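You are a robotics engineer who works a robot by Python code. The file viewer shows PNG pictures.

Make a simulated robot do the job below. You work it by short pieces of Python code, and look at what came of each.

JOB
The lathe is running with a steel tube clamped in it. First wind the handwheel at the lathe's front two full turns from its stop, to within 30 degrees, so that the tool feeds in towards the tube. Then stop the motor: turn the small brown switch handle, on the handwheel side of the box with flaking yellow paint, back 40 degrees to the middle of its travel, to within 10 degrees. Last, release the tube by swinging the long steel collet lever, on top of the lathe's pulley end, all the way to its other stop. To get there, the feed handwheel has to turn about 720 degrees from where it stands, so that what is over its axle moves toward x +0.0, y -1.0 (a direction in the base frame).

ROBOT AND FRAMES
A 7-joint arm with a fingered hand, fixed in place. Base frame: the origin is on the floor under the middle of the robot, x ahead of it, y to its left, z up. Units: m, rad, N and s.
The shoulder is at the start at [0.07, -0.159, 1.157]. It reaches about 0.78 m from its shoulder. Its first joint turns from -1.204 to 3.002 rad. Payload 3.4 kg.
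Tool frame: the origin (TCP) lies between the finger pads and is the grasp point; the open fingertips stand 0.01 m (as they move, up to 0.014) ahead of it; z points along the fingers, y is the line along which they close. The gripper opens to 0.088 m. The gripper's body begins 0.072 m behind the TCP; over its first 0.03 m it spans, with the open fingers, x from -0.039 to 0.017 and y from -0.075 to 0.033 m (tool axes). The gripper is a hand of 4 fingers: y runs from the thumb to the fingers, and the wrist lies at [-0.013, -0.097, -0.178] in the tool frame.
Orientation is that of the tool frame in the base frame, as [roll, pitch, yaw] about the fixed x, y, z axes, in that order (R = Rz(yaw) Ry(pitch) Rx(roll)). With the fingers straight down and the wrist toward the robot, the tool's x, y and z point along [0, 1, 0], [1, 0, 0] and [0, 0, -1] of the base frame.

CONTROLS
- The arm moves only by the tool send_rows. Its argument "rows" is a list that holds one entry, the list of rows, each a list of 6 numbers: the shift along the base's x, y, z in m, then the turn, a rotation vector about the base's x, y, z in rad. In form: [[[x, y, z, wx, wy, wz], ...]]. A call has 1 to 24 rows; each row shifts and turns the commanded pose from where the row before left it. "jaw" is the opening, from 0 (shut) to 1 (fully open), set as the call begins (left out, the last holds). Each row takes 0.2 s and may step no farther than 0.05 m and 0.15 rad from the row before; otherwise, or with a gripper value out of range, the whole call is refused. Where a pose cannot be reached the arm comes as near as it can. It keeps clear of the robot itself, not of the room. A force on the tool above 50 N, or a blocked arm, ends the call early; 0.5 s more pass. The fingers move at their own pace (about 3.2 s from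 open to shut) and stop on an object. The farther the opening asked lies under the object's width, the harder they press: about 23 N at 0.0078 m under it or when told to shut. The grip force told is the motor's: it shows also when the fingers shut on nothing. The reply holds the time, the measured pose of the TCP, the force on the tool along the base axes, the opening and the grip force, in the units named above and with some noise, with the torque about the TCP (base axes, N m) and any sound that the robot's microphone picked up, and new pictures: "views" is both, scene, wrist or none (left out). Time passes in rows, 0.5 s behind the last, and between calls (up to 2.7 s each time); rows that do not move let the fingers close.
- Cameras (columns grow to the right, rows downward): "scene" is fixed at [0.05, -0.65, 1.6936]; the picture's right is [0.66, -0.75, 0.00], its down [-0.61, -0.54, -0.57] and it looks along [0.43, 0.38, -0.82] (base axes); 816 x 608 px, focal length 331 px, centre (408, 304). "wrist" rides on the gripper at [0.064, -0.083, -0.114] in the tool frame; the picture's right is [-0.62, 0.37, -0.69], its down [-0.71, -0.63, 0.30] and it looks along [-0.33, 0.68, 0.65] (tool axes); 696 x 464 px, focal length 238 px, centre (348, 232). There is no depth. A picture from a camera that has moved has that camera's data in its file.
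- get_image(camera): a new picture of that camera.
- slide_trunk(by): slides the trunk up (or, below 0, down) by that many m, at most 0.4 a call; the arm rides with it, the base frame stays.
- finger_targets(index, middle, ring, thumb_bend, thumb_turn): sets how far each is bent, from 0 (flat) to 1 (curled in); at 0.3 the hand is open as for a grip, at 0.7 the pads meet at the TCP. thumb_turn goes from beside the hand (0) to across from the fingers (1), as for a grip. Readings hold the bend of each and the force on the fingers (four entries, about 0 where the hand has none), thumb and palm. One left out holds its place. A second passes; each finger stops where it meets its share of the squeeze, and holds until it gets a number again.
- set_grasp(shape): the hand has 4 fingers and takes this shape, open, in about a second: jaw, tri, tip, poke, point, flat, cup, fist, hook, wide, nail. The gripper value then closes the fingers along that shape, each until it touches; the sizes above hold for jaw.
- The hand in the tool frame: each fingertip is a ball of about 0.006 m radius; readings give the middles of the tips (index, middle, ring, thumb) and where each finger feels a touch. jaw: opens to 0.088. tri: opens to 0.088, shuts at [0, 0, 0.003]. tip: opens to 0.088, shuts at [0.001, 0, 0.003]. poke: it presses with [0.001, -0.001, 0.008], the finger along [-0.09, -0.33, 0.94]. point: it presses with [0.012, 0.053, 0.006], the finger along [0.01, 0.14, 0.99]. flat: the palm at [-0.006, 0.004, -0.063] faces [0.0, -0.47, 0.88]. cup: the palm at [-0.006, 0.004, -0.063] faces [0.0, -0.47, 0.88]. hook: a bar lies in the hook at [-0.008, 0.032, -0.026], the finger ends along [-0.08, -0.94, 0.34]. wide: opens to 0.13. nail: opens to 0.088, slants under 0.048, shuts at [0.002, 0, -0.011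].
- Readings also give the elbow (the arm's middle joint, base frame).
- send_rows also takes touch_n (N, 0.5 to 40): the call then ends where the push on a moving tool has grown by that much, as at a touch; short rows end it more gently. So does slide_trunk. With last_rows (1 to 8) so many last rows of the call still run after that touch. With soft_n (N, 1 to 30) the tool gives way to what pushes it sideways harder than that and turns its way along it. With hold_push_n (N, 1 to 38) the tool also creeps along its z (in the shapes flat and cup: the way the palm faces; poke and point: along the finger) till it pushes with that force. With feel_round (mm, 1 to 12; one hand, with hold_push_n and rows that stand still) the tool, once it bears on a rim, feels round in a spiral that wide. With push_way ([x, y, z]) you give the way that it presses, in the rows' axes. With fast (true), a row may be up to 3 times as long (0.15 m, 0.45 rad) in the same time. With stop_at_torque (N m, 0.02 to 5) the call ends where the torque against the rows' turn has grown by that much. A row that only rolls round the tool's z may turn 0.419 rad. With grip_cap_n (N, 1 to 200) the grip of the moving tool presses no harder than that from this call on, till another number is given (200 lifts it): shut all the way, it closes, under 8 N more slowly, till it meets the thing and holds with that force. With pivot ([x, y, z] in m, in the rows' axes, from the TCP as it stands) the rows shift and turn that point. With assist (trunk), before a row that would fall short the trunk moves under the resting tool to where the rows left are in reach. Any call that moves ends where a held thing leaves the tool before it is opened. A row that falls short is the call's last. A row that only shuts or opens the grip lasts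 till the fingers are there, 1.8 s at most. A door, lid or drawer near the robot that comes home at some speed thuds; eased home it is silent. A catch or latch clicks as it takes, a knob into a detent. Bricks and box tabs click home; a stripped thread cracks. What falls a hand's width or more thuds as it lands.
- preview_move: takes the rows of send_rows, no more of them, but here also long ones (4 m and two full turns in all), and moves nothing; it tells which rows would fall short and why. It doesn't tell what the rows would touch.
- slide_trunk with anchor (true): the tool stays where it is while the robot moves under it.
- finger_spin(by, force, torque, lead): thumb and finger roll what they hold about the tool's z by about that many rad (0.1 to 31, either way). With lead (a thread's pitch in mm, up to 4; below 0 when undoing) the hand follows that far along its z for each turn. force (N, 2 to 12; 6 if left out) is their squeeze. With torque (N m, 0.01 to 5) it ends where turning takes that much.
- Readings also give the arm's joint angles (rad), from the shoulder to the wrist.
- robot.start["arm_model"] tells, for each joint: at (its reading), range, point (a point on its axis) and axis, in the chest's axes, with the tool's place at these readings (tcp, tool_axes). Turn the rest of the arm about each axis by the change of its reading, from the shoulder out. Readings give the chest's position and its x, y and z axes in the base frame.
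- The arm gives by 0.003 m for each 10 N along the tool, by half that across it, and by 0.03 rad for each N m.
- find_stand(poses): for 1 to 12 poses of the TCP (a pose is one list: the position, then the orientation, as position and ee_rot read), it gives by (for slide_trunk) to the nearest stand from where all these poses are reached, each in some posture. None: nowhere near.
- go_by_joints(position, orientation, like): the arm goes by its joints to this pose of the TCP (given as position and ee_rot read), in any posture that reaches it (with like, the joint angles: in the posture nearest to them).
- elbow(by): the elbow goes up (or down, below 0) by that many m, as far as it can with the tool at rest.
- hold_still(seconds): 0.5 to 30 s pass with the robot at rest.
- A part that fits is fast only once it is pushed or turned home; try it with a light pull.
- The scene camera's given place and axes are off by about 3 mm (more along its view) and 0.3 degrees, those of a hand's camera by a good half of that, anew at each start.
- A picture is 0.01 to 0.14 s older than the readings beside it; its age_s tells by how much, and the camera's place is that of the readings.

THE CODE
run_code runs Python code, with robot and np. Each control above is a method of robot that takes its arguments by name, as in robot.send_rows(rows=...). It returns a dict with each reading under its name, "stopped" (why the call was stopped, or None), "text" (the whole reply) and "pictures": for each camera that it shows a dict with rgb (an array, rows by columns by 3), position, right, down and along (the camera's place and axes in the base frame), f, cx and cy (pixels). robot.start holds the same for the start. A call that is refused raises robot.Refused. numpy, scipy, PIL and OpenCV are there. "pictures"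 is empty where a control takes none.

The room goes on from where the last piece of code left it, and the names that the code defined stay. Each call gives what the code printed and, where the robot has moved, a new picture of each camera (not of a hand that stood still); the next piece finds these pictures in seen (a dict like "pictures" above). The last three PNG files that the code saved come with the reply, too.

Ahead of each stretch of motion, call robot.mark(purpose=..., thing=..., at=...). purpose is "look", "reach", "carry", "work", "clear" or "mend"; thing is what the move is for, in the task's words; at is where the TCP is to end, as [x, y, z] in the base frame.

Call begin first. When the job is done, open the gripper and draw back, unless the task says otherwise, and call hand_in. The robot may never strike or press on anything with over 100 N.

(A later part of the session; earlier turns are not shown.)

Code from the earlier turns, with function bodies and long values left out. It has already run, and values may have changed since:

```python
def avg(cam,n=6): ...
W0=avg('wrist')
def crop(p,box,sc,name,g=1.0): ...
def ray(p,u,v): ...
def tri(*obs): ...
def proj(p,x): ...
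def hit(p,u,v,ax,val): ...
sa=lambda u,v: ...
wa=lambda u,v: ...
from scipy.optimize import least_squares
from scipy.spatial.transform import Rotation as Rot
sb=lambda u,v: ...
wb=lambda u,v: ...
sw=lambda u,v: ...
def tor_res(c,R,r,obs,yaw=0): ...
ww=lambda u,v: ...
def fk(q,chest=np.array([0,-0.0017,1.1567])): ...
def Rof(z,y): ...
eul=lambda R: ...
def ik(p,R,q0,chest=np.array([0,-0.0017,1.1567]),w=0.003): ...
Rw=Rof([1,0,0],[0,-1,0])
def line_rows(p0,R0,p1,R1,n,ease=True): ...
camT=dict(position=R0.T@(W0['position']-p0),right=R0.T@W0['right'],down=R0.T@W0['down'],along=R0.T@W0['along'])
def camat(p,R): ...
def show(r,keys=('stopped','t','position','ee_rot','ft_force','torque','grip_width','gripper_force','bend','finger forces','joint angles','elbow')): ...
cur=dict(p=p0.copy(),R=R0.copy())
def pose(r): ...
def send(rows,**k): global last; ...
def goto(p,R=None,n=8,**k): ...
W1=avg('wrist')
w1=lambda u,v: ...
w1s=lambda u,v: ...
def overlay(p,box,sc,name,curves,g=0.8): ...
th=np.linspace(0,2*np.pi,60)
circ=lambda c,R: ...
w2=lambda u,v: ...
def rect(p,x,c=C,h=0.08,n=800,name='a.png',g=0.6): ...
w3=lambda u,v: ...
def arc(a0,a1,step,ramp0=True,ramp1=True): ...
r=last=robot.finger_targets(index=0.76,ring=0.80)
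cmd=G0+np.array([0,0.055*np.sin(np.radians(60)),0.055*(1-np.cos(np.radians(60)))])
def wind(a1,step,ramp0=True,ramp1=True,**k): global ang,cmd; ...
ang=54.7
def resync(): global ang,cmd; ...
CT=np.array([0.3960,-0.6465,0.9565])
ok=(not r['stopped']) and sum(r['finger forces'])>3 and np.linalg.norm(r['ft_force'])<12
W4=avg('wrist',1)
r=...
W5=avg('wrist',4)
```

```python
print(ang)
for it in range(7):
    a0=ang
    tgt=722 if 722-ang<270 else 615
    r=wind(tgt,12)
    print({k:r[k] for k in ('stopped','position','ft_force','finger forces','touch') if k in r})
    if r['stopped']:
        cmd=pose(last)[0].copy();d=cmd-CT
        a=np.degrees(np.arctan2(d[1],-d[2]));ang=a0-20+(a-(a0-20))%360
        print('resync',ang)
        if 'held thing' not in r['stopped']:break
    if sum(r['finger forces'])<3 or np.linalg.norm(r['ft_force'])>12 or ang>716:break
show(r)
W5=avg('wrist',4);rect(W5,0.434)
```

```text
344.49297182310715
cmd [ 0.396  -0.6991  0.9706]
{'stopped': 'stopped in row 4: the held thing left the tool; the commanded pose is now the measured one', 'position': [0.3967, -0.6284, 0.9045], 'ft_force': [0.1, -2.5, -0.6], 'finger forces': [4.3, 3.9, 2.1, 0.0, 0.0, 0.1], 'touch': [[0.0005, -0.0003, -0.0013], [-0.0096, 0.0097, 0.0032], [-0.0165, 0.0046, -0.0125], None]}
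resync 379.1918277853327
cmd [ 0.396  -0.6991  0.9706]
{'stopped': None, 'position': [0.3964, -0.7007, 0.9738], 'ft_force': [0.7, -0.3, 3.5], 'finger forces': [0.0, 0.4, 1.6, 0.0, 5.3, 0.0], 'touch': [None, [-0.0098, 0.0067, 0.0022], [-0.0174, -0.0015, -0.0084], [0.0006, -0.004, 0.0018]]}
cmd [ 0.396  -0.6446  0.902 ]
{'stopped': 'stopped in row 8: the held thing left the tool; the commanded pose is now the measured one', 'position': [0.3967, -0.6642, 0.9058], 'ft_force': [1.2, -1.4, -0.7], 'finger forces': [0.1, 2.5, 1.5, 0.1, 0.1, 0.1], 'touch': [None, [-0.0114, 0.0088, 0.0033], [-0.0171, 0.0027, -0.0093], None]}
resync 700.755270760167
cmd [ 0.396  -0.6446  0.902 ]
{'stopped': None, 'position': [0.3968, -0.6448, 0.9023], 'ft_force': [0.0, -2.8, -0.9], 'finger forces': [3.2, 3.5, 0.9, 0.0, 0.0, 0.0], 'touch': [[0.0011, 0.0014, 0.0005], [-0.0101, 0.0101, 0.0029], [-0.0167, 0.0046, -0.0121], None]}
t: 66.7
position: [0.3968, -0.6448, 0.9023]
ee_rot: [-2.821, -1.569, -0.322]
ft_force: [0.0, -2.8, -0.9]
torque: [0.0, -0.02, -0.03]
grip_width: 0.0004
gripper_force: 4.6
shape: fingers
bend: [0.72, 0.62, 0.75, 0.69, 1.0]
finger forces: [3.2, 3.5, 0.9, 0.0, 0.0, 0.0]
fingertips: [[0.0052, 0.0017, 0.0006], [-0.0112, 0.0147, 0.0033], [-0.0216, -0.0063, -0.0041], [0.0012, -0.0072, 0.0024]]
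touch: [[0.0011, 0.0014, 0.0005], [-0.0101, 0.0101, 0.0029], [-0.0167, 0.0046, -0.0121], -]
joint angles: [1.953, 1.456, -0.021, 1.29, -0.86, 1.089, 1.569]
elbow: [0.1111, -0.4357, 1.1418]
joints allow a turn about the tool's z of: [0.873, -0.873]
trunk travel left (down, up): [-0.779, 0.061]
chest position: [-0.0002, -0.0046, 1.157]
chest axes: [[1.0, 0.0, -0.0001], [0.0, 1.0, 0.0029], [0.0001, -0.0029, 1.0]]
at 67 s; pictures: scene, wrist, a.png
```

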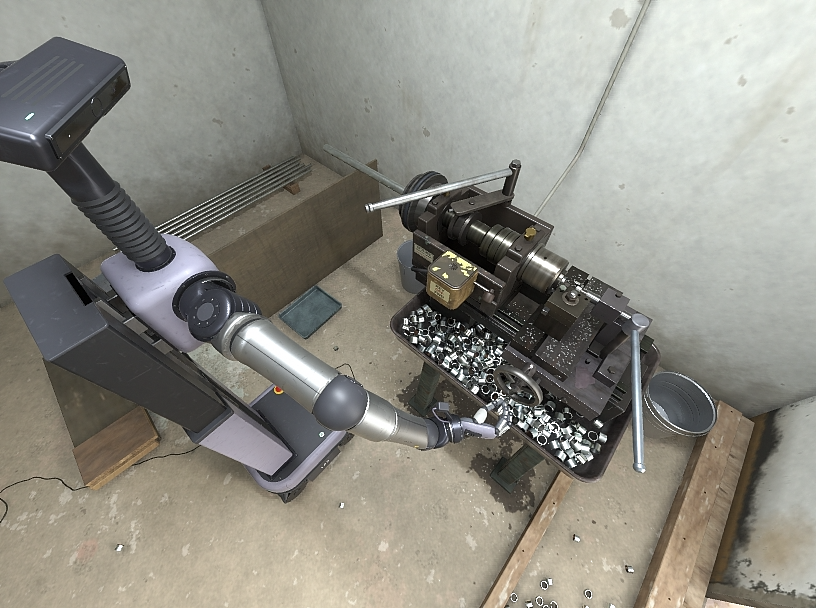

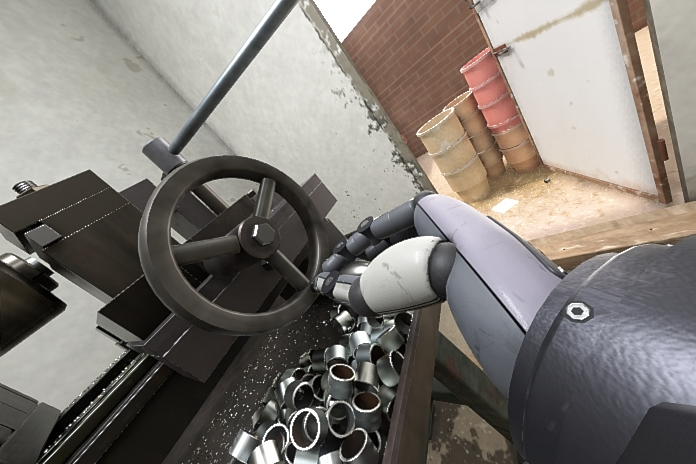

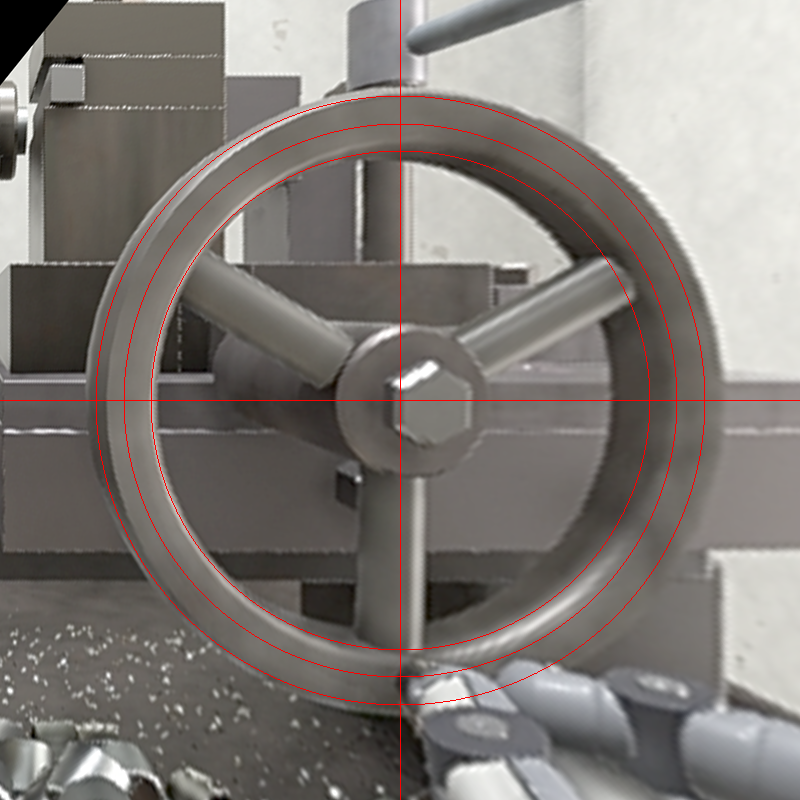

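```python
# refine camera errors with common points, taking W1 as given
pts3={'edge c':[sb(825,472),wb(815,600),w1s(450,155)],
'knob':[sb(682,578),wb(622,662),w1s(420,445)],
'nub':[sb(717,507),wb(682,597),w1s(355,345)],
'block R top':[sb(768,645),w1s(700,537)],
'block L bot':[sb(600,675),wb(385,665),w1s(555,975)],
'block L top':[wb(520,590),w1s(380,672)],
'patch':[sb(597,583),w1s(362,828)],
'brass':[sa(602,367),wa(808,585),(W1,104,165)]}
for k,v in pts3.items():print(k,tri(*v),tri(v[0],v[-1]))
print('knob end',[hit(*w1s(450,515),0,x) for x in (0.53,0.535,0.54)])
for u,v in [(75,300),(280,105),(580,280),(400,480),(330,490)]:print('box',hit(*sb(u,v),2,1.075))
crop(W5,(0,150,200,464),3,'a.png',0.6)
S5=avg('scene',4)
crop(S5,(350,140,550,260),6,'b.png',0.7)
crop(W0,(190,80,390,190),6,'c.png',0.7)
```

```text
edge c (array([ 0.5695, -0.4906,  1.06  ]), [0.0039, 0.0017, 0.0032]) (array([ 0.5701, -0.4911,  1.0606]), [0.0035, 0.0035])
knob (array([ 0.5437, -0.4741,  1.0292]), [0.0042, 0.0018, 0.003]) (array([ 0.5428, -0.4751,  1.0304]), [0.0035, 0.0035])
nub (array([ 0.5579, -0.4721,  1.0417]), [0.0038, 0.0016, 0.0029]) (array([ 0.5577, -0.4729,  1.0426]), [0.0032, 0.0032])
block R top (array([ 0.5634, -0.4957,  0.9986]), [0.0031, 0.0031]) (array([ 0.5634, -0.4957,  0.9986]), [0.0031, 0.0031])
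block L bot (array([ 0.5594, -0.4555,  0.9469]), [0.004, 0.0035, 0.0025]) (array([ 0.5626, -0.4558,  0.9464]), [0.0027, 0.0027])
block L top (array([ 0.559 , -0.4539,  0.9999]), [0.0006, 0.0006]) (array([ 0.559 , -0.4539,  0.9999]), [0.0006, 0.0006])
patch (array([ 0.5648, -0.4463,  0.9783]), [0.0028, 0.0028]) (array([ 0.5648, -0.4463,  0.9783]), [0.0028, 0.0028])
brass (array([ 0.6862, -0.4711,  1.1462]), [0.004, 0.0036, 0.0026]) (array([ 0.6849, -0.4729,  1.1479]), [0.0027, 0.0027])
knob end [array([ 0.53  , -0.472 ,  1.0244]), array([ 0.535 , -0.4715,  1.0231]), array([ 0.54  , -0.4711,  1.0219])]
box [ 0.4812 -0.3315  1.075 ]
box [ 0.5669 -0.3289  1.075 ]
box [ 0.5689 -0.4206  1.075 ]
box [ 0.4891 -0.4245  1.075 ]
box [ 0.4758 -0.4139  1.075 ]
at 70 s; pictures: a.png, b.png, c.png
```

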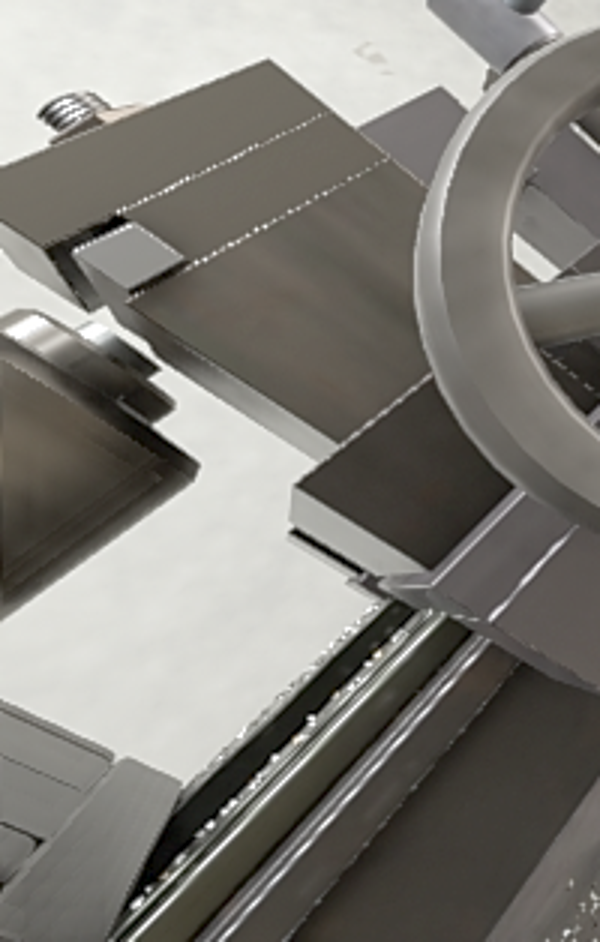

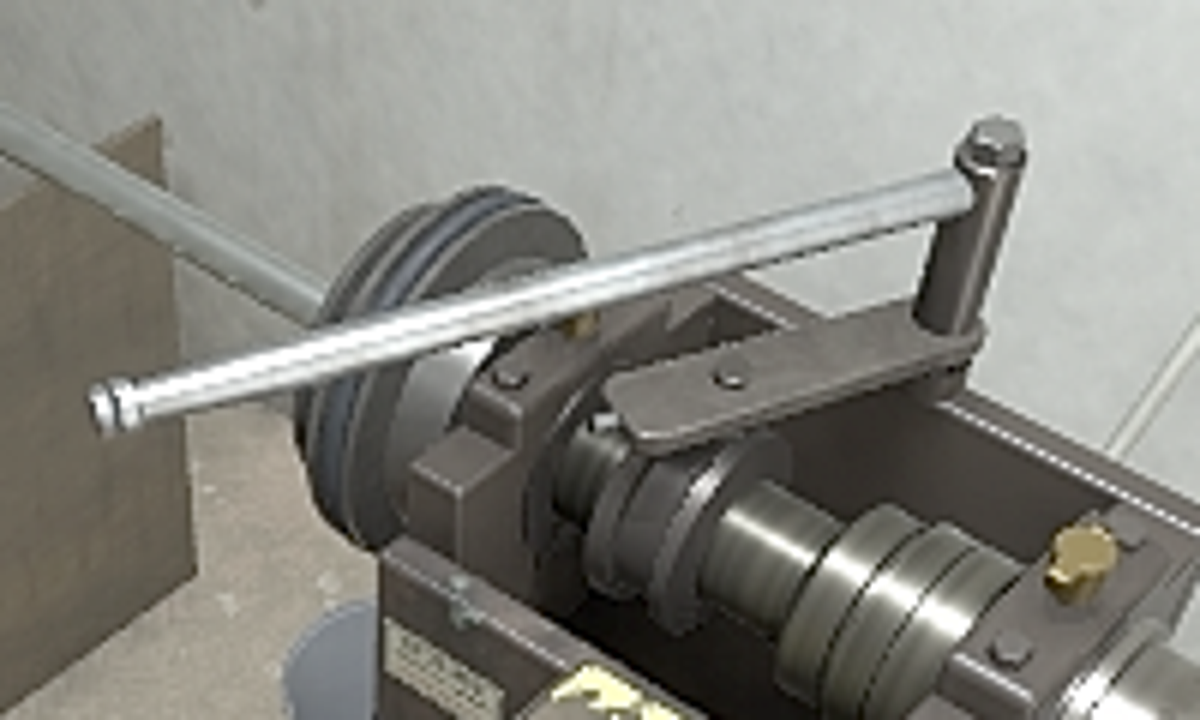

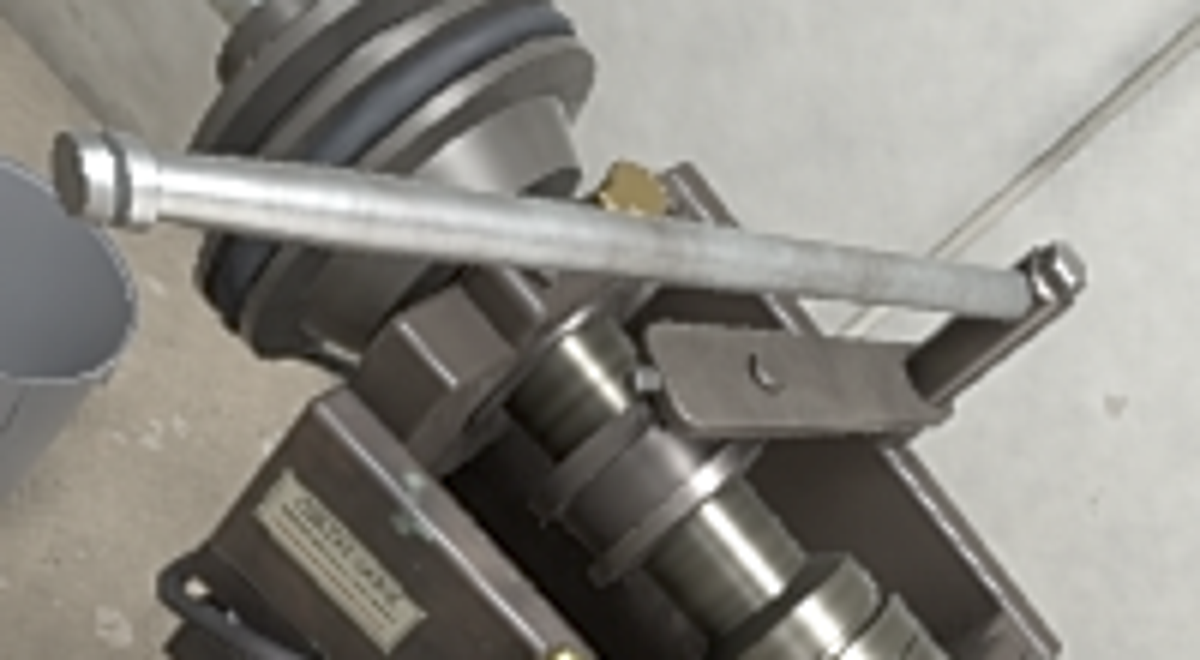

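```python
from scipy.interpolate import CubicSpline, PchipInterpolator
Ry=lambda d:Rot.from_euler('y',d,degrees=True).as_matrix()
Rz=lambda d:Rot.from_euler('z',d,degrees=True).as_matrix()
Rx=lambda d:Rot.from_euler('x',d,degrees=True).as_matrix()
Rk=Ry(-28)@Rz(22)@Rw
K=np.array([0.542,-0.474,1.029])
pre=K-0.06*Rk[:,2]
def bez_rows(ctrl,Ra,Rb,n,r0=0.0,r1=1.0):
    from math import comb
    ctrl=np.array(ctrl,float);m=len(ctrl)-1
    tt=np.linspace(0,1,400)
    B=sum(comb(m,i)*np.outer(tt**i*(1-tt)**(m-i),ctrl[i]) for i in range(m+1))
    L=np.r_[0,np.cumsum(np.linalg.norm(np.diff(B,axis=0),axis=1))];L/=L[-1]
    v=np.minimum(1,np.minimum(np.arange(n)+1,n-np.arange(n))/3.);t=np.r_[0,np.cumsum(v)]/v.sum()
    P=np.column_stack([np.interp(t,L,B[:,i]) for i in range(3)])
    u=np.clip((t-r0)/(r1-r0),0,1);w=Rot.from_matrix(Rb@Ra.T).as_rotvec()
    return [[float(x) for x in np.r_[dp,w*du]] for dp,du in zip(np.diff(P,axis=0),np.diff(u))]
def trace(rows,p,R,q,tips=((0,0.056,0.009),(-0.03,0.056,0.005),(0,-0.056,0.008))):
    for i,r_ in enumerate(rows):
        p=p+r_[:3];R=Rot.from_rotvec(r_[3:]).as_matrix()@R;q,e=ik(p,R,q)
        print(i,p.round(3),[(p+R@t).round(3).tolist() for t in tips],'wr',fk(q)[2][5].round(2),'cam',(p+R@camT['position']).round(2),round(e,3))
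p,R=pose(last)
back=p+[-0.05,0,0.002]
rowsB=bez_rows([back,back+[-0.02,0.03,0.02],[0.36,-0.51,0.95],pre],R,Rk,14)
trace(rowsB,back,R,np.array(last['joint angles']))
print(robot.preview_move(rows=[[[-0.05,0,0.002,0,0,0]]+rowsB])['text'])
print(proj(camat(pre,Rk),K))
```

```text
0 [ 0.344 -0.639  0.908] [[0.353, -0.695, 0.908], [0.35, -0.695, 0.878], [0.351, -0.583, 0.908]] wr [ 0.17 -0.54  0.89] cam [ 0.23 -0.56  0.97] 0.0
1 [ 0.342 -0.627  0.914] [[0.352, -0.682, 0.915], [0.349, -0.683, 0.885], [0.348, -0.57, 0.914]] wr [ 0.16 -0.54  0.89] cam [ 0.22 -0.55  0.97] 0.0
2 [ 0.343 -0.607  0.922] [[0.356, -0.662, 0.924], [0.354, -0.663, 0.894], [0.348, -0.551, 0.922]] wr [ 0.16 -0.52  0.89] cam [ 0.22 -0.53  0.98] 0.0
3 [ 0.349 -0.588  0.93 ] [[0.363, -0.643, 0.933], [0.363, -0.644, 0.903], [0.352, -0.532, 0.93]] wr [ 0.17 -0.51  0.89] cam [ 0.22 -0.51  0.98] 0.0
4 [ 0.358 -0.571  0.938] [[0.374, -0.625, 0.942], [0.375, -0.626, 0.912], [0.36, -0.514, 0.937]] wr [ 0.17 -0.5   0.89] cam [ 0.23 -0.5   0.98] 0.0
5 [ 0.37  -0.555  0.946] [[0.387, -0.608, 0.951], [0.39, -0.61, 0.921], [0.37, -0.498, 0.945]] wr [ 0.19 -0.49  0.89] cam [ 0.23 -0.49  0.98] 0.0
6 [ 0.384 -0.54   0.954] [[0.403, -0.594, 0.96], [0.406, -0.595, 0.93], [0.382, -0.484, 0.952]] wr [ 0.2  -0.48  0.89] cam [ 0.24 -0.48  0.99] 0.0
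7 [ 0.4   -0.528  0.963] [[0.42, -0.581, 0.97], [0.425, -0.582, 0.94], [0.396, -0.472, 0.96]] wr [ 0.22 -0.47  0.89] cam [ 0.26 -0.47  0.99] 0.0
8 [ 0.417 -0.518  0.971] [[0.438, -0.57, 0.979], [0.444, -0.572, 0.949], [0.411, -0.462, 0.967]] wr [ 0.23 -0.47  0.89] cam [ 0.27 -0.47  0.99] 0.0
9 [ 0.435 -0.51   0.979] [[0.458, -0.561, 0.988], [0.465, -0.563, 0.959], [0.428, -0.454, 0.975]] wr [ 0.25 -0.47  0.9 ] cam [ 0.29 -0.46  0.99] 0.0
10 [ 0.454 -0.504  0.987] [[0.478, -0.554, 0.998], [0.486, -0.556, 0.969], [0.445, -0.448, 0.982]] wr [ 0.28 -0.47  0.9 ] cam [ 0.3  -0.46  0.99] 0.0
11 [ 0.473 -0.499  0.995] [[0.498, -0.549, 1.007], [0.508, -0.55, 0.979], [0.463, -0.444, 0.989]] wr [ 0.3  -0.47  0.9 ] cam [ 0.32 -0.46  0.99] 0.0
12 [ 0.486 -0.497  1.   ] [[0.512, -0.546, 1.014], [0.522, -0.548, 0.985], [0.475, -0.442, 0.994]] wr [ 0.31 -0.47  0.9 ] cam [ 0.33 -0.46  1.  ] 0.0
13 [ 0.493 -0.496  1.003] [[0.519, -0.545, 1.017], [0.53, -0.547, 0.988], [0.481, -0.442, 0.997]] wr [ 0.32 -0.47  0.9 ] cam [ 0.34 -0.46  1.  ] 0.0
every row is in reach
fingertips at the last pose, as now bent (base frame): [[0.489, -0.497, 1.008], [0.503, -0.507, 0.997], [0.495, -0.492, 0.981], [0.489, -0.488, 1.005]]
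[286.856  290.6174]
at 73 s; pictures: scene, wrist
```

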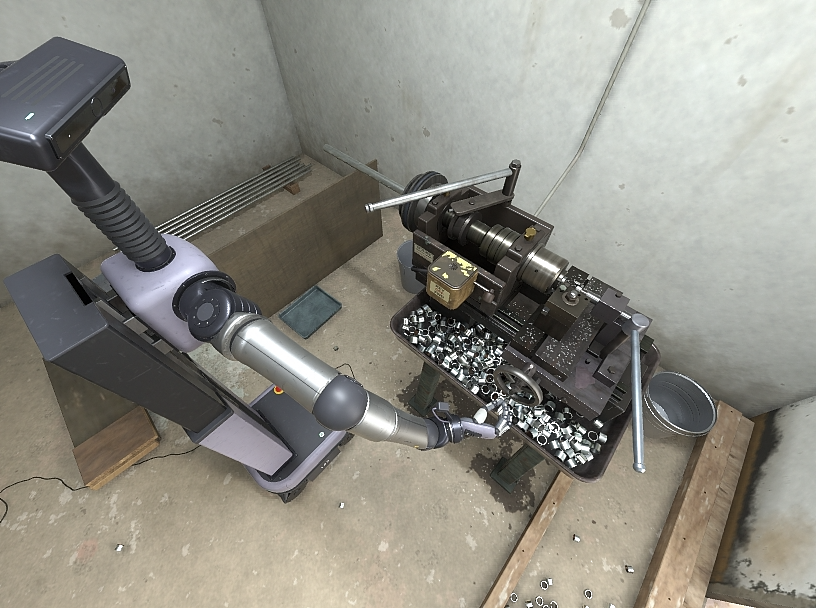

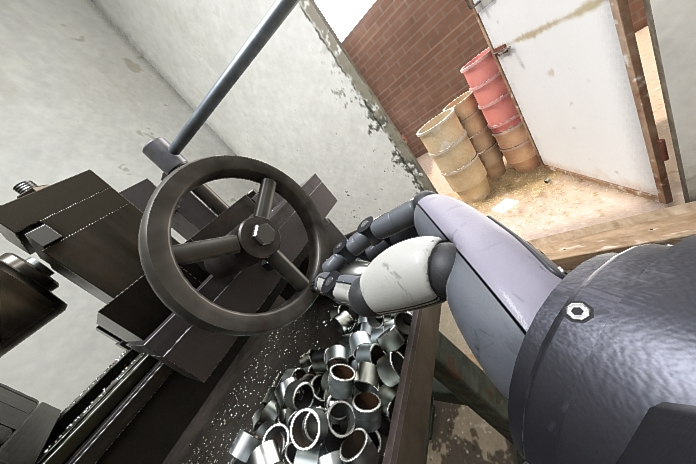

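```python
cur['p'],cur['R']=pose(last)
robot.mark(purpose='clear',thing='handwheel',at=[float(v) for v in back])
r=send([[0]*6],jaw=0.55,grip_cap_n=200)
print(r['bend'],r['finger forces'],r['grip_width'])
assert r['grip_width']>0.03
r=goto(back,n=4)
W6=avg('wrist',2);rect(W6,0.434,name='c.png')
robot.mark(purpose='reach',thing='brown switch handle',at=[float(v) for v in K])
rowsB=bez_rows([back,back+[-0.02,0.03,0.02],[0.35,-0.495,0.95],pre],cur['R'],Rk,14)
r=send(rowsB);show(r)
W7=avg('wrist',5);crop(W7,(220,220,380,350),7,'a.png',0.55)
```

```text
[0.48, 0.48, 0.48, 0.49, 1.0] [0.1, 0.1, 0.1, 0.0, 0.0, 0.0] 0.0476
t: 78.9
position: [0.4914, -0.4956, 1.0037]
ee_rot: [0.384, -1.079, 3.137]
ft_force: [0.0, 0.0, 0.6]
torque: [0.0, -0.01, 0.0]
grip_width: 0.0477
gripper_force: 0.1
shape: jaw
bend: [0.48, 0.48, 0.48, 0.49, 1.0]
finger forces: [0.0, 0.0, 0.0, 0.1, 0.0, 0.0]
fingertips: [[0.0055, 0.0299, 0.0028], [-0.0088, 0.0301, 0.0024], [-0.0231, 0.0307, 0.0005], [0.0006, -0.0312, 0.002]]
joint angles: [1.792, 1.189, 0.185, 1.396, -0.925, 1.58, 1.667]
elbow: [0.1835, -0.4173, 1.1532]
joints allow a turn about the tool's z of: [1.047, -1.047]
trunk travel left (down, up): [-0.779, 0.061]
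chest position: [0.0005, -0.0019, 1.1558]
chest axes: [[1.0, 0.0, -0.0002], [0.0, 1.0, 0.002], [0.0002, -0.002, 1.0]]
at 79 s; pictures: scene, wrist, c.png, a.png
```

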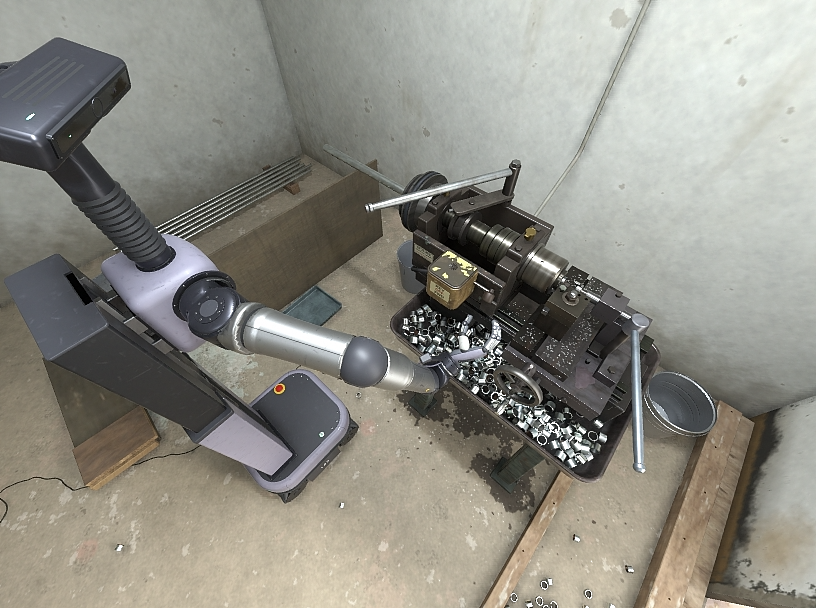

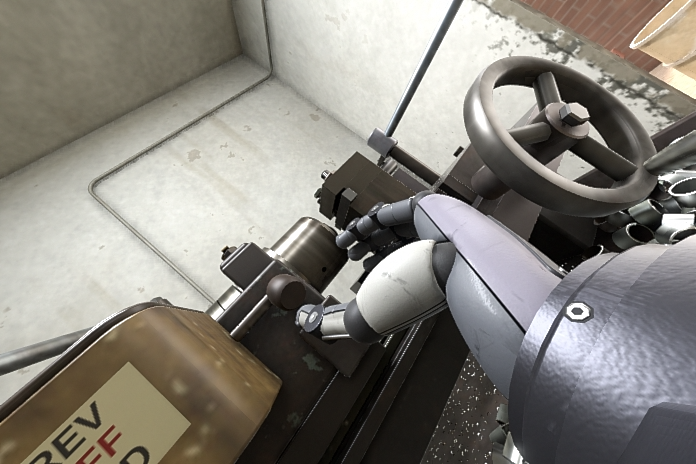

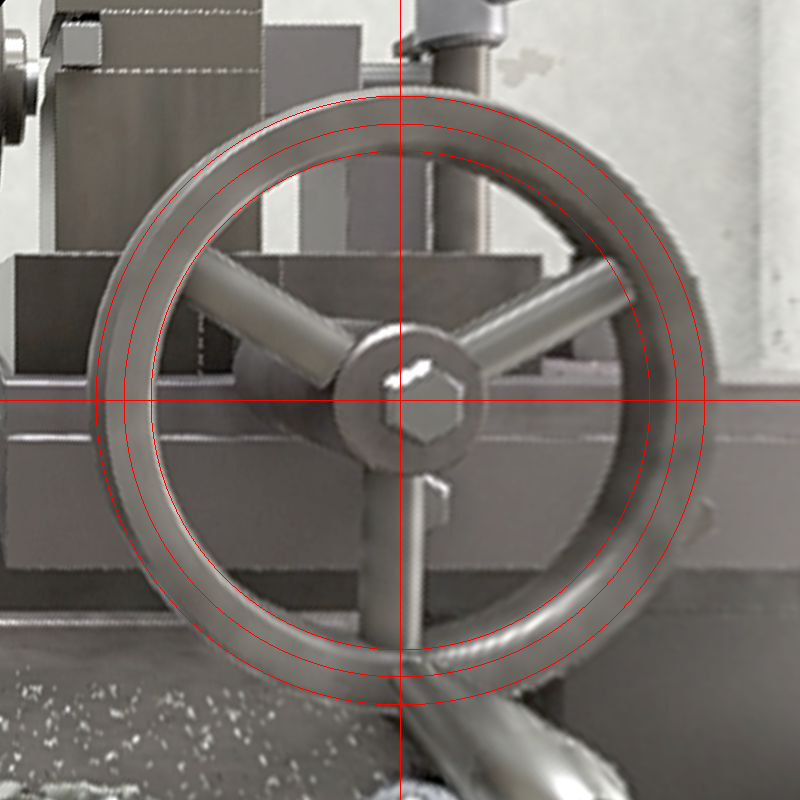

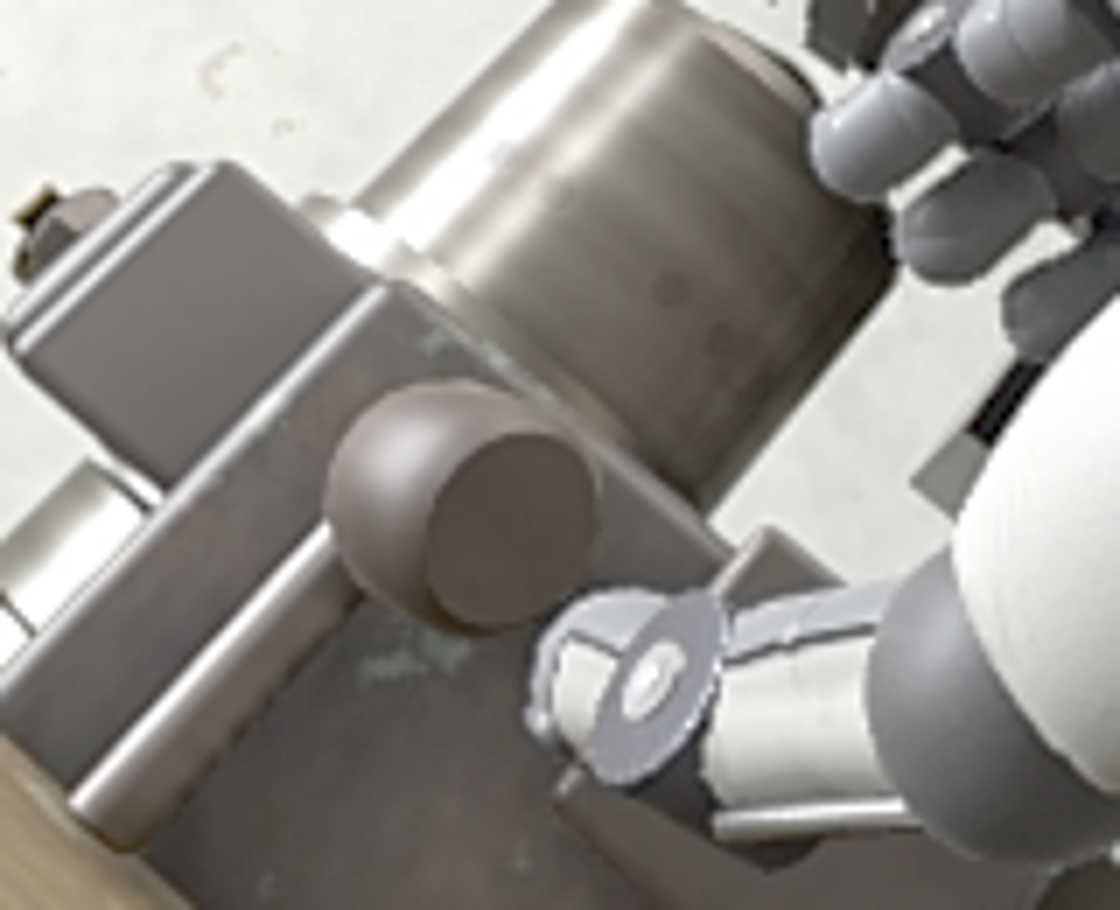

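```python
w7=lambda u,v:(W7,220+u/7,220+v/7)
print('edge c',tri(w1s(450,155),w7(385,288)),tri(w7(385,288),sb(825,472)),tri(w7(385,288),wb(815,600)))
print('block R',tri(w1s(700,537),w7(767,528)),tri(w7(767,528),sb(768,645)))
print('block L',tri(w1s(380,672),w7(556,797)),tri(w7(556,797),wb(520,590)))
print('end',tri(w1s(450,515),w7(511,531)))
print('knob',tri(w1s(420,445),w7(462,505)),tri(w7(462,505),sb(682,578)),tri(w7(462,505),wb(622,662)))
def xz_line(obs):
    A=[];b=[]
    for ob in obs:
        o,d=ray(*ob);n=np.array([-d[2],d[0]]);n/=np.linalg.norm(n);A.append(n);b.append(n@o[[0,2]])
    x=np.linalg.lstsq(np.array(A),np.array(b),rcond=None)[0];return x,np.array(A)@x-b
sh7=[w7(105,822),w7(340,562)];sh1=[w1s(10,515),w1s(255,428)]
print('shaft',xz_line(sh7+sh1),xz_line(sh7+sh1+[wb(530,478),wb(645,595)]),xz_line(sh7+sh1+[sb(545,428),sb(680,508)]))
e7=[w7(*p) for p in [(530,433),(580,455),(598,510),(570,590),(490,630),(440,600),(425,545),(460,468)]]
e1=[w1s(*p) for p in [(500,457),(555,475),(535,525),(460,565),(390,576),(348,550),(380,503),(440,468)]]
def circ_res(x,obs):
    c=x[:3];n=np.array([-np.cos(x[3]),0,-np.sin(x[3])]);e1_=np.array([0,1,0.]);e2=np.cross(n,e1_)
    t=np.linspace(0,2*np.pi,2000);P=c+x[4]*(np.outer(np.cos(t),e1_)+np.outer(np.sin(t),e2))
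    return [np.linalg.norm(proj(p,P)-[u,v],axis=1).min() for p,u,v in obs]
f=least_squares(circ_res,[0.534,-0.472,1.023,0.7,0.011],args=(e7+e1,),x_scale=[.001,.001,.001,.05,.001]);print(f.x,np.degrees(f.x[3]),f.fun)
```

```text
edge c (array([ 0.5714, -0.4877,  1.0613]), [0.0, 0.0]) (array([ 0.5708, -0.4909,  1.0602]), [0.0035, 0.0035]) (array([ 0.5674, -0.488 ,  1.0604]), [0.0009, 0.0009])
block R (array([ 0.5604, -0.4932,  1.    ]), [0.0006, 0.0006]) (array([ 0.5633, -0.4965,  0.9991]), [0.0024, 0.0024])
block L (array([ 0.5613, -0.454 ,  0.9996]), [0.0002, 0.0002]) (array([ 0.559 , -0.4536,  0.9996]), [0.0002, 0.0002])
end (array([ 0.5388, -0.4716,  1.022 ]), [0.0005, 0.0005])
knob (array([ 0.5491, -0.4712,  1.0297]), [0.0001, 0.0001]) (array([ 0.5448, -0.4745,  1.0281]), [0.0035, 0.0035]) (array([ 0.543 , -0.4717,  1.0289]), [0.0007, 0.0007])
shaft (array([0.5565, 1.0374]), array([-0.    ,  0.    ,  0.0001, -0.0001])) (array([0.5533, 1.0373]), array([ 0.0005,  0.0005, -0.0006, -0.0008,  0.0006,  0.    ])) (array([0.5545, 1.0374]), array([ 0.0003,  0.0003, -0.0004, -0.0005,  0.0007, -0.0003]))
[ 0.5388 -0.4722  1.0215  0.7162  0.011 ] 41.03455046645125 [0.4692 0.0961 0.3273 0.225  0.2801 0.6012 0.454  0.0167 0.2701 0.3396 0.6301 0.0607 0.5668 0.5596 0.2031 0.2915]
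at 79 s; pictures: none, as the robot has not moved
```

```python
SH=np.array([0.555,-0.472,1.0374])
kd=lambda a:np.array([-np.cos(np.radians(a)),0,-np.sin(np.radians(a))])
Rk2=Ry(-26)@Rz(15)@Rw
GK=SH+0.0155*kd(41)-0.002*Rk2[:,2]+0.0012*Rk2[:,0]
print(GK)
cur['p'],cur['R']=pose(last)
r=goto(GK,Rk2,n=8,jaw=0.5);show(r)
W8=avg('wrist',5)
def kcirc(a,rr,rad,S=None):
    S=SH if S is None else S
    n=kd(a);e1_=np.array([0,1,0.]);e2=np.cross(n,e1_)
    return S+rr*n+rad*(np.outer(np.cos(th),e1_)+np.outer(np.sin(th),e2))
overlay(W8,(240,210,400,350),7,'a.png',[kcirc(41,0.0237,0.011),kcirc(41,0.014,0.0135),[SH,SH+[0,0.048,0]],pose(r)[0]],0.55)
```

```text
[ 0.541  -0.4725  1.0275]
t: 84.1
position: [0.5424, -0.4706, 1.0278]
ee_rot: [0.27, -1.117, 3.14]
ft_force: [-0.8, 0.5, -0.1]
torque: [0.01, 0.04, -0.01]
grip_width: 0.0437
gripper_force: 0.1
shape: jaw
bend: [0.5, 0.5, 0.5, 0.5, 1.0]
finger forces: [0.0, 0.1, 0.0, 0.0, 0.0, 0.0]
fingertips: [[0.0054, 0.0285, 0.0027], [-0.0089, 0.0289, 0.0032], [-0.023, 0.0292, 0.0001], [-0.0001, -0.0282, 0.0019]]
joint angles: [1.89, 1.122, 0.248, 1.494, -0.754, 1.471, 1.491]
elbow: [0.1984, -0.4085, 1.169]
joints allow a turn about the tool's z of: [1.222, -1.222]
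trunk travel left (down, up): [-0.779, 0.061]
chest position: [0.0008, -0.0018, 1.1558]
chest axes: [[1.0, 0.0, -0.0004], [0.0, 1.0, 0.0019], [0.0004, -0.0019, 1.0]]
at 84 s; pictures: scene, wrist, a.png
```

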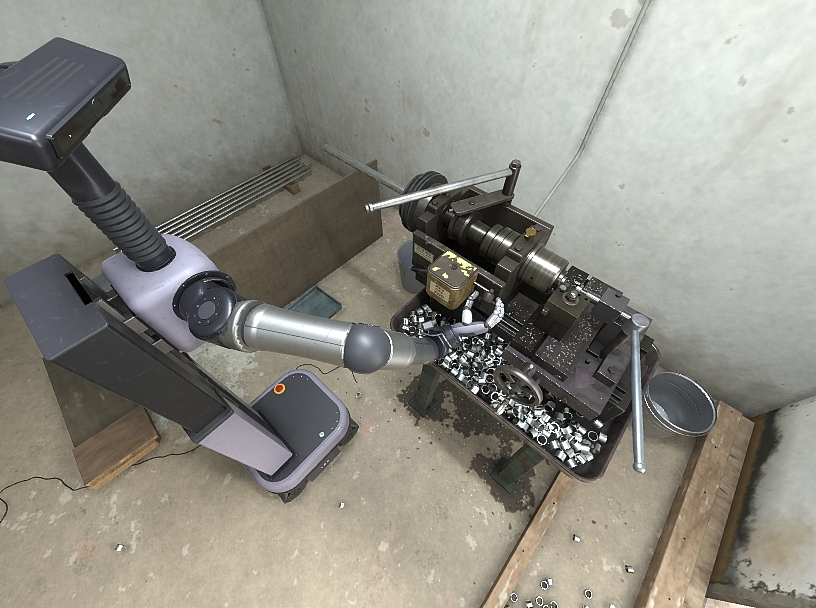

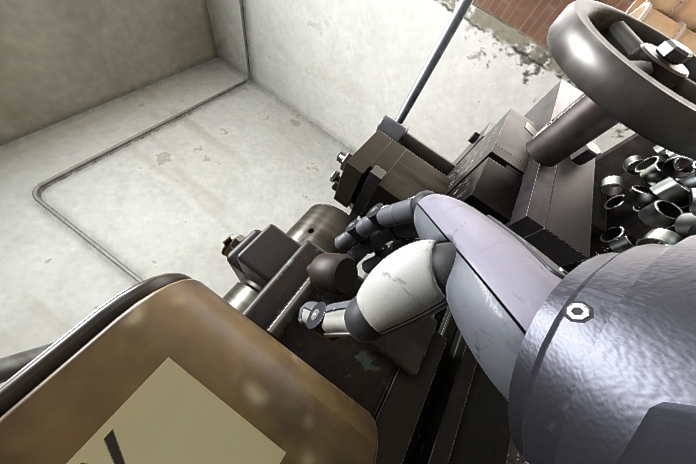

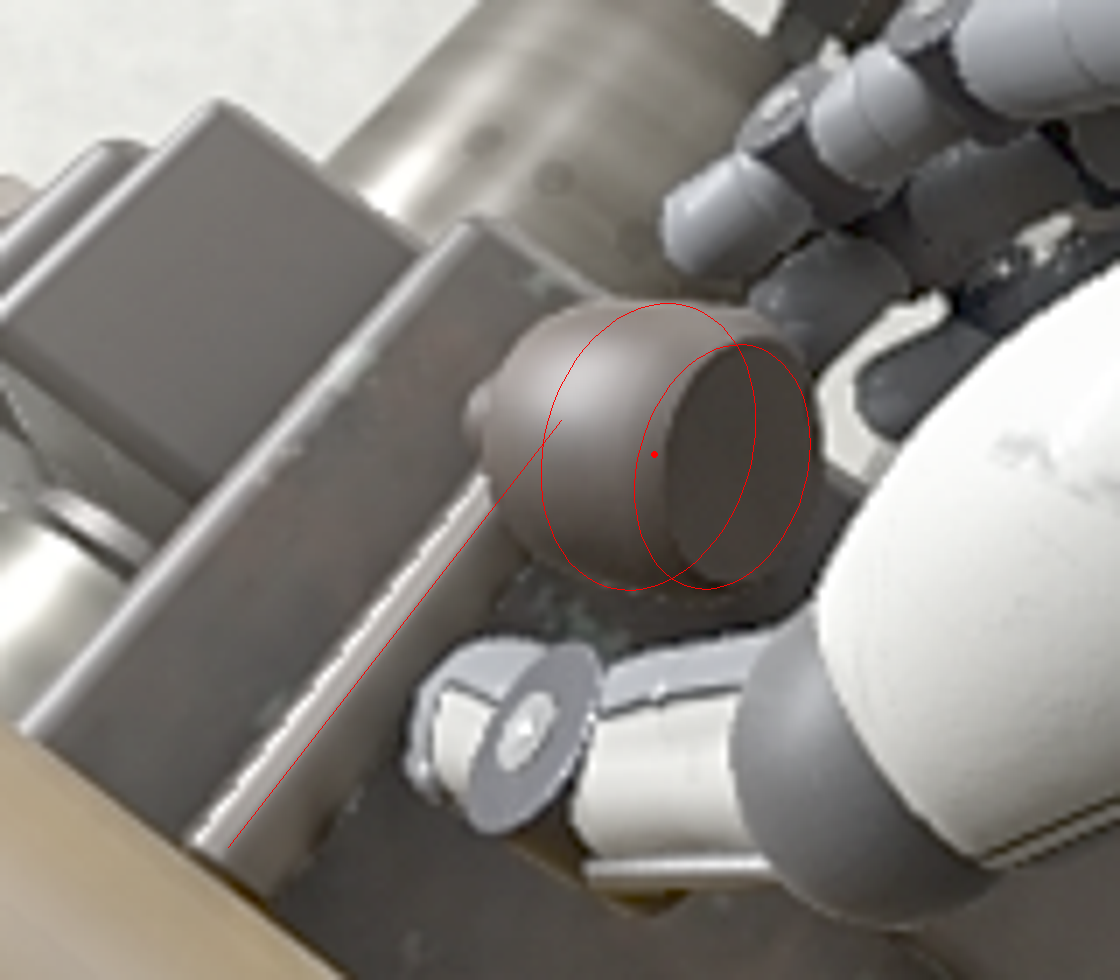

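```python
w8=lambda u,v:(W8,240+u/7,210+v/7)
sh8=[w8(232,868),w8(505,522)]
print('shaft',xz_line(sh7+sh1+sh8),xz_line(sh7+sh1+sh8+[wb(530,478),wb(645,595)]))
e8=[w8(*p) for p in [(750,342),(800,370),(820,445),(795,540),(735,588),(685,560),(663,480),(688,385)]]
f=least_squares(circ_res,[0.537,-0.472,1.022,0.7,0.011],args=(e7+e1+e8,),x_scale=[.001,.001,.001,.05,.001]);print(f.x,np.degrees(f.x[3]),f.fun)
r=send([[0]*6]*3,jaw=0.0,grip_cap_n=16);show(r)
W9=avg('wrist',3);crop(W9,(240,210,400,350),7,'a.png',0.55)
```

```text
shaft (array([0.5573, 1.0369]), array([-0.0006, -0.0006, -0.0003, -0.0004,  0.0007,  0.0012])) (array([0.5538, 1.0368]), array([-0.0001, -0.0001, -0.0011, -0.0012,  0.0008,  0.0012,  0.0006,  0.0001]))
[ 0.536  -0.4725  1.0211  0.7102  0.0107] 40.6903728378312 [0.1298 0.384  0.63   0.3146 0.9265 0.2314 0.084  0.0429 1.1749 0.1729 1.4643 0.8832 0.0148 1.1683 0.8656 1.2881 0.3929 0.0327 0.1182 0.5497 0.7717 1.4741 1.8942 0.538 ]
t: 89.0
position: [0.5418, -0.4712, 1.0271]
ee_rot: [0.265, -1.115, -3.139]
ft_force: [0.3, -1.9, 0.1]
mean force: [0.29, -1.13, 0.18]
torque: [0.03, -0.01, -0.02]
grip_width: 0.0212
gripper_force: 11.5
shape: jaw
bend: [0.59, 0.6, 0.66, 0.61, 1.0]
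finger forces: [5.7, 5.6, 0.1, 0.0, 9.1, 0.1]
fingertips: [[0.0044, 0.0192, 0.0032], [-0.008, 0.0154, 0.0039], [-0.0232, 0.0114, 0.0005], [0.0002, -0.0158, 0.0017]]
touch: [[0.004, 0.0156, 0.0036], [-0.0072, 0.0129, 0.0042], -, [0.0, -0.0121, 0.002]]
joint angles: [1.89, 1.122, 0.248, 1.494, -0.752, 1.471, 1.489]
elbow: [0.1984, -0.4085, 1.169]
joints allow a turn about the tool's z of: [1.222, -1.222]
trunk travel left (down, up): [-0.779, 0.061]
chest position: [0.0009, -0.0022, 1.1558]
chest axes: [[1.0, 0.0, -0.0005], [0.0, 1.0, 0.0023], [0.0005, -0.0023, 1.0]]
at 89 s; pictures: scene, wrist, a.png
```

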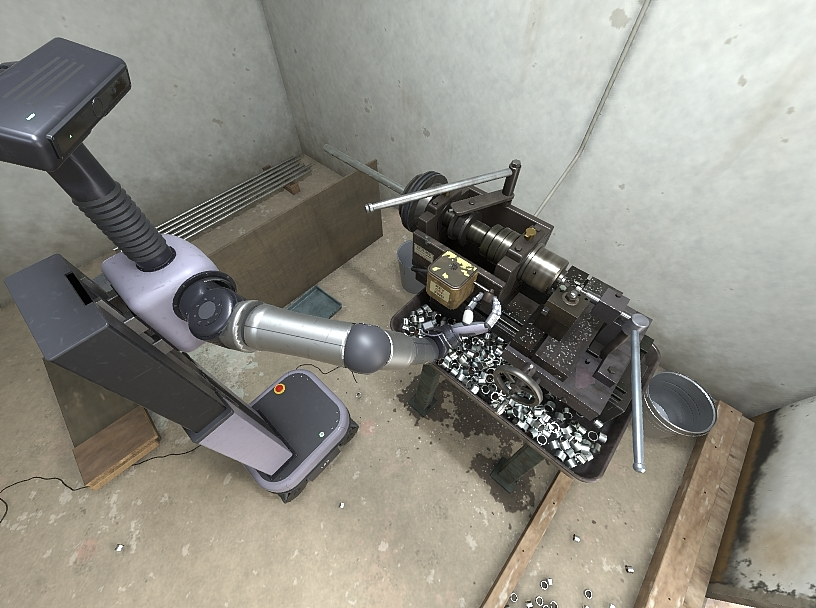

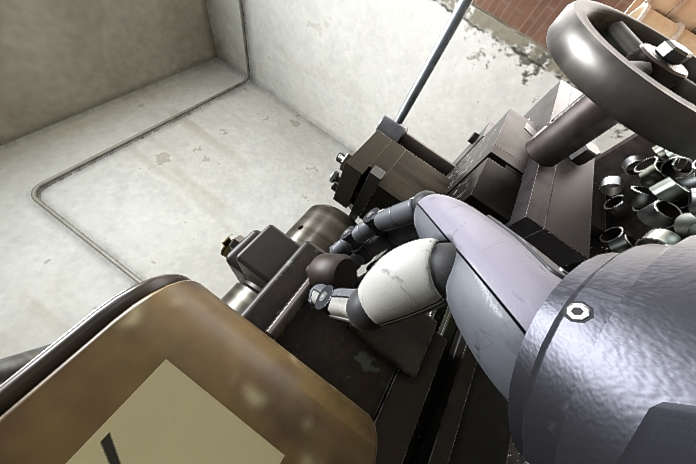

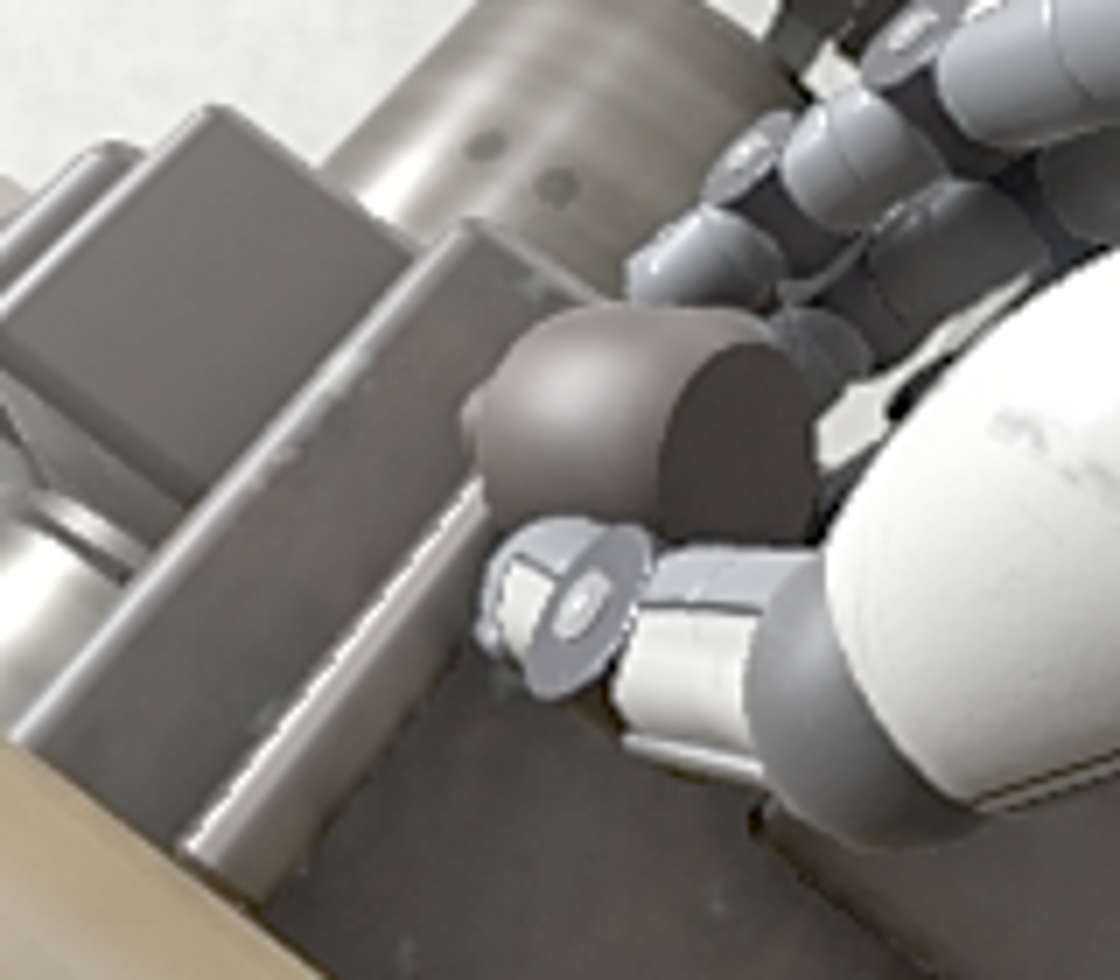

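```python
def rot_rows(p,c,axis,deg,n):
    v=np.minimum(1,np.minimum(np.arange(n)+1,n-np.arange(n))/2.);t=np.r_[0,np.cumsum(v)]/v.sum()*np.radians(deg)
    axis=np.array(axis,float)
    P=np.array([c+Rot.from_rotvec(axis*a).apply(p-c) for a in t])
    return [[float(x) for x in np.r_[dp,axis*da]] for dp,da in zip(np.diff(P,axis=0),np.diff(t))],P[-1]
SH=np.array([0.5552,-0.472,1.0372])
pk=np.array([0.5418,-0.4712,1.0274])
rowsK,pe=rot_rows(pk,SH,[0,1,0],40.5,12)
pv=robot.preview_move(rows=[rowsK])['text'];print(pv)
assert 'every row' in pv
robot.mark(purpose='work',thing='brown switch handle',at=[float(v) for v in pe])
r=send(rowsK);show(r)
W10=avg('wrist',4)
overlay(W10,(240,210,400,350),7,'a.png',[kcirc(0,0.0245,0.0107),[SH,SH+[0,0.048,0]]],0.55)
```

```text
every row is in reach
fingertips at the last pose, as now bent (base frame): [[0.547, -0.489, 1.041], [0.543, -0.487, 1.026], [0.535, -0.483, 1.015], [0.535, -0.456, 1.039]]
t: 95.0
position: [0.5395, -0.4726, 1.0386]
ee_rot: [-2.849, -1.32, -0.031]
ft_force: [1.8, -1.0, 0.8]
torque: [-0.05, 0.06, -0.07]
grip_width: 0.0198
gripper_force: 14.3
shape: jaw
bend: [0.6, 0.6, 0.66, 0.61, 1.0]
finger forces: [6.6, 6.4, 0.0, 0.1, 11.1, 0.0]
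fingertips: [[0.0049, 0.0181, 0.0024], [-0.008, 0.0154, 0.0039], [-0.0232, 0.0114, 0.0005], [0.0009, -0.0158, 0.0017]]
touch: [[0.0034, 0.0142, 0.0039], [-0.0066, 0.0129, 0.004], -, [0.0012, -0.0127, 0.0022]]
joint angles: [2.742, 0.892, -0.459, 1.854, -0.445, 0.738, 1.203]
elbow: [0.1605, -0.3834, 1.3016]
joints allow a turn about the tool's z of: [3.142, -6.283]
trunk travel left (down, up): [-0.779, 0.061]
chest position: [0.0015, -0.0028, 1.1576]
chest axes: [[1.0, 0.0, -0.0007], [0.0, 1.0, 0.0019], [0.0007, -0.0019, 1.0]]
heard: click
at 95 s; pictures: scene, wrist, a.png
```

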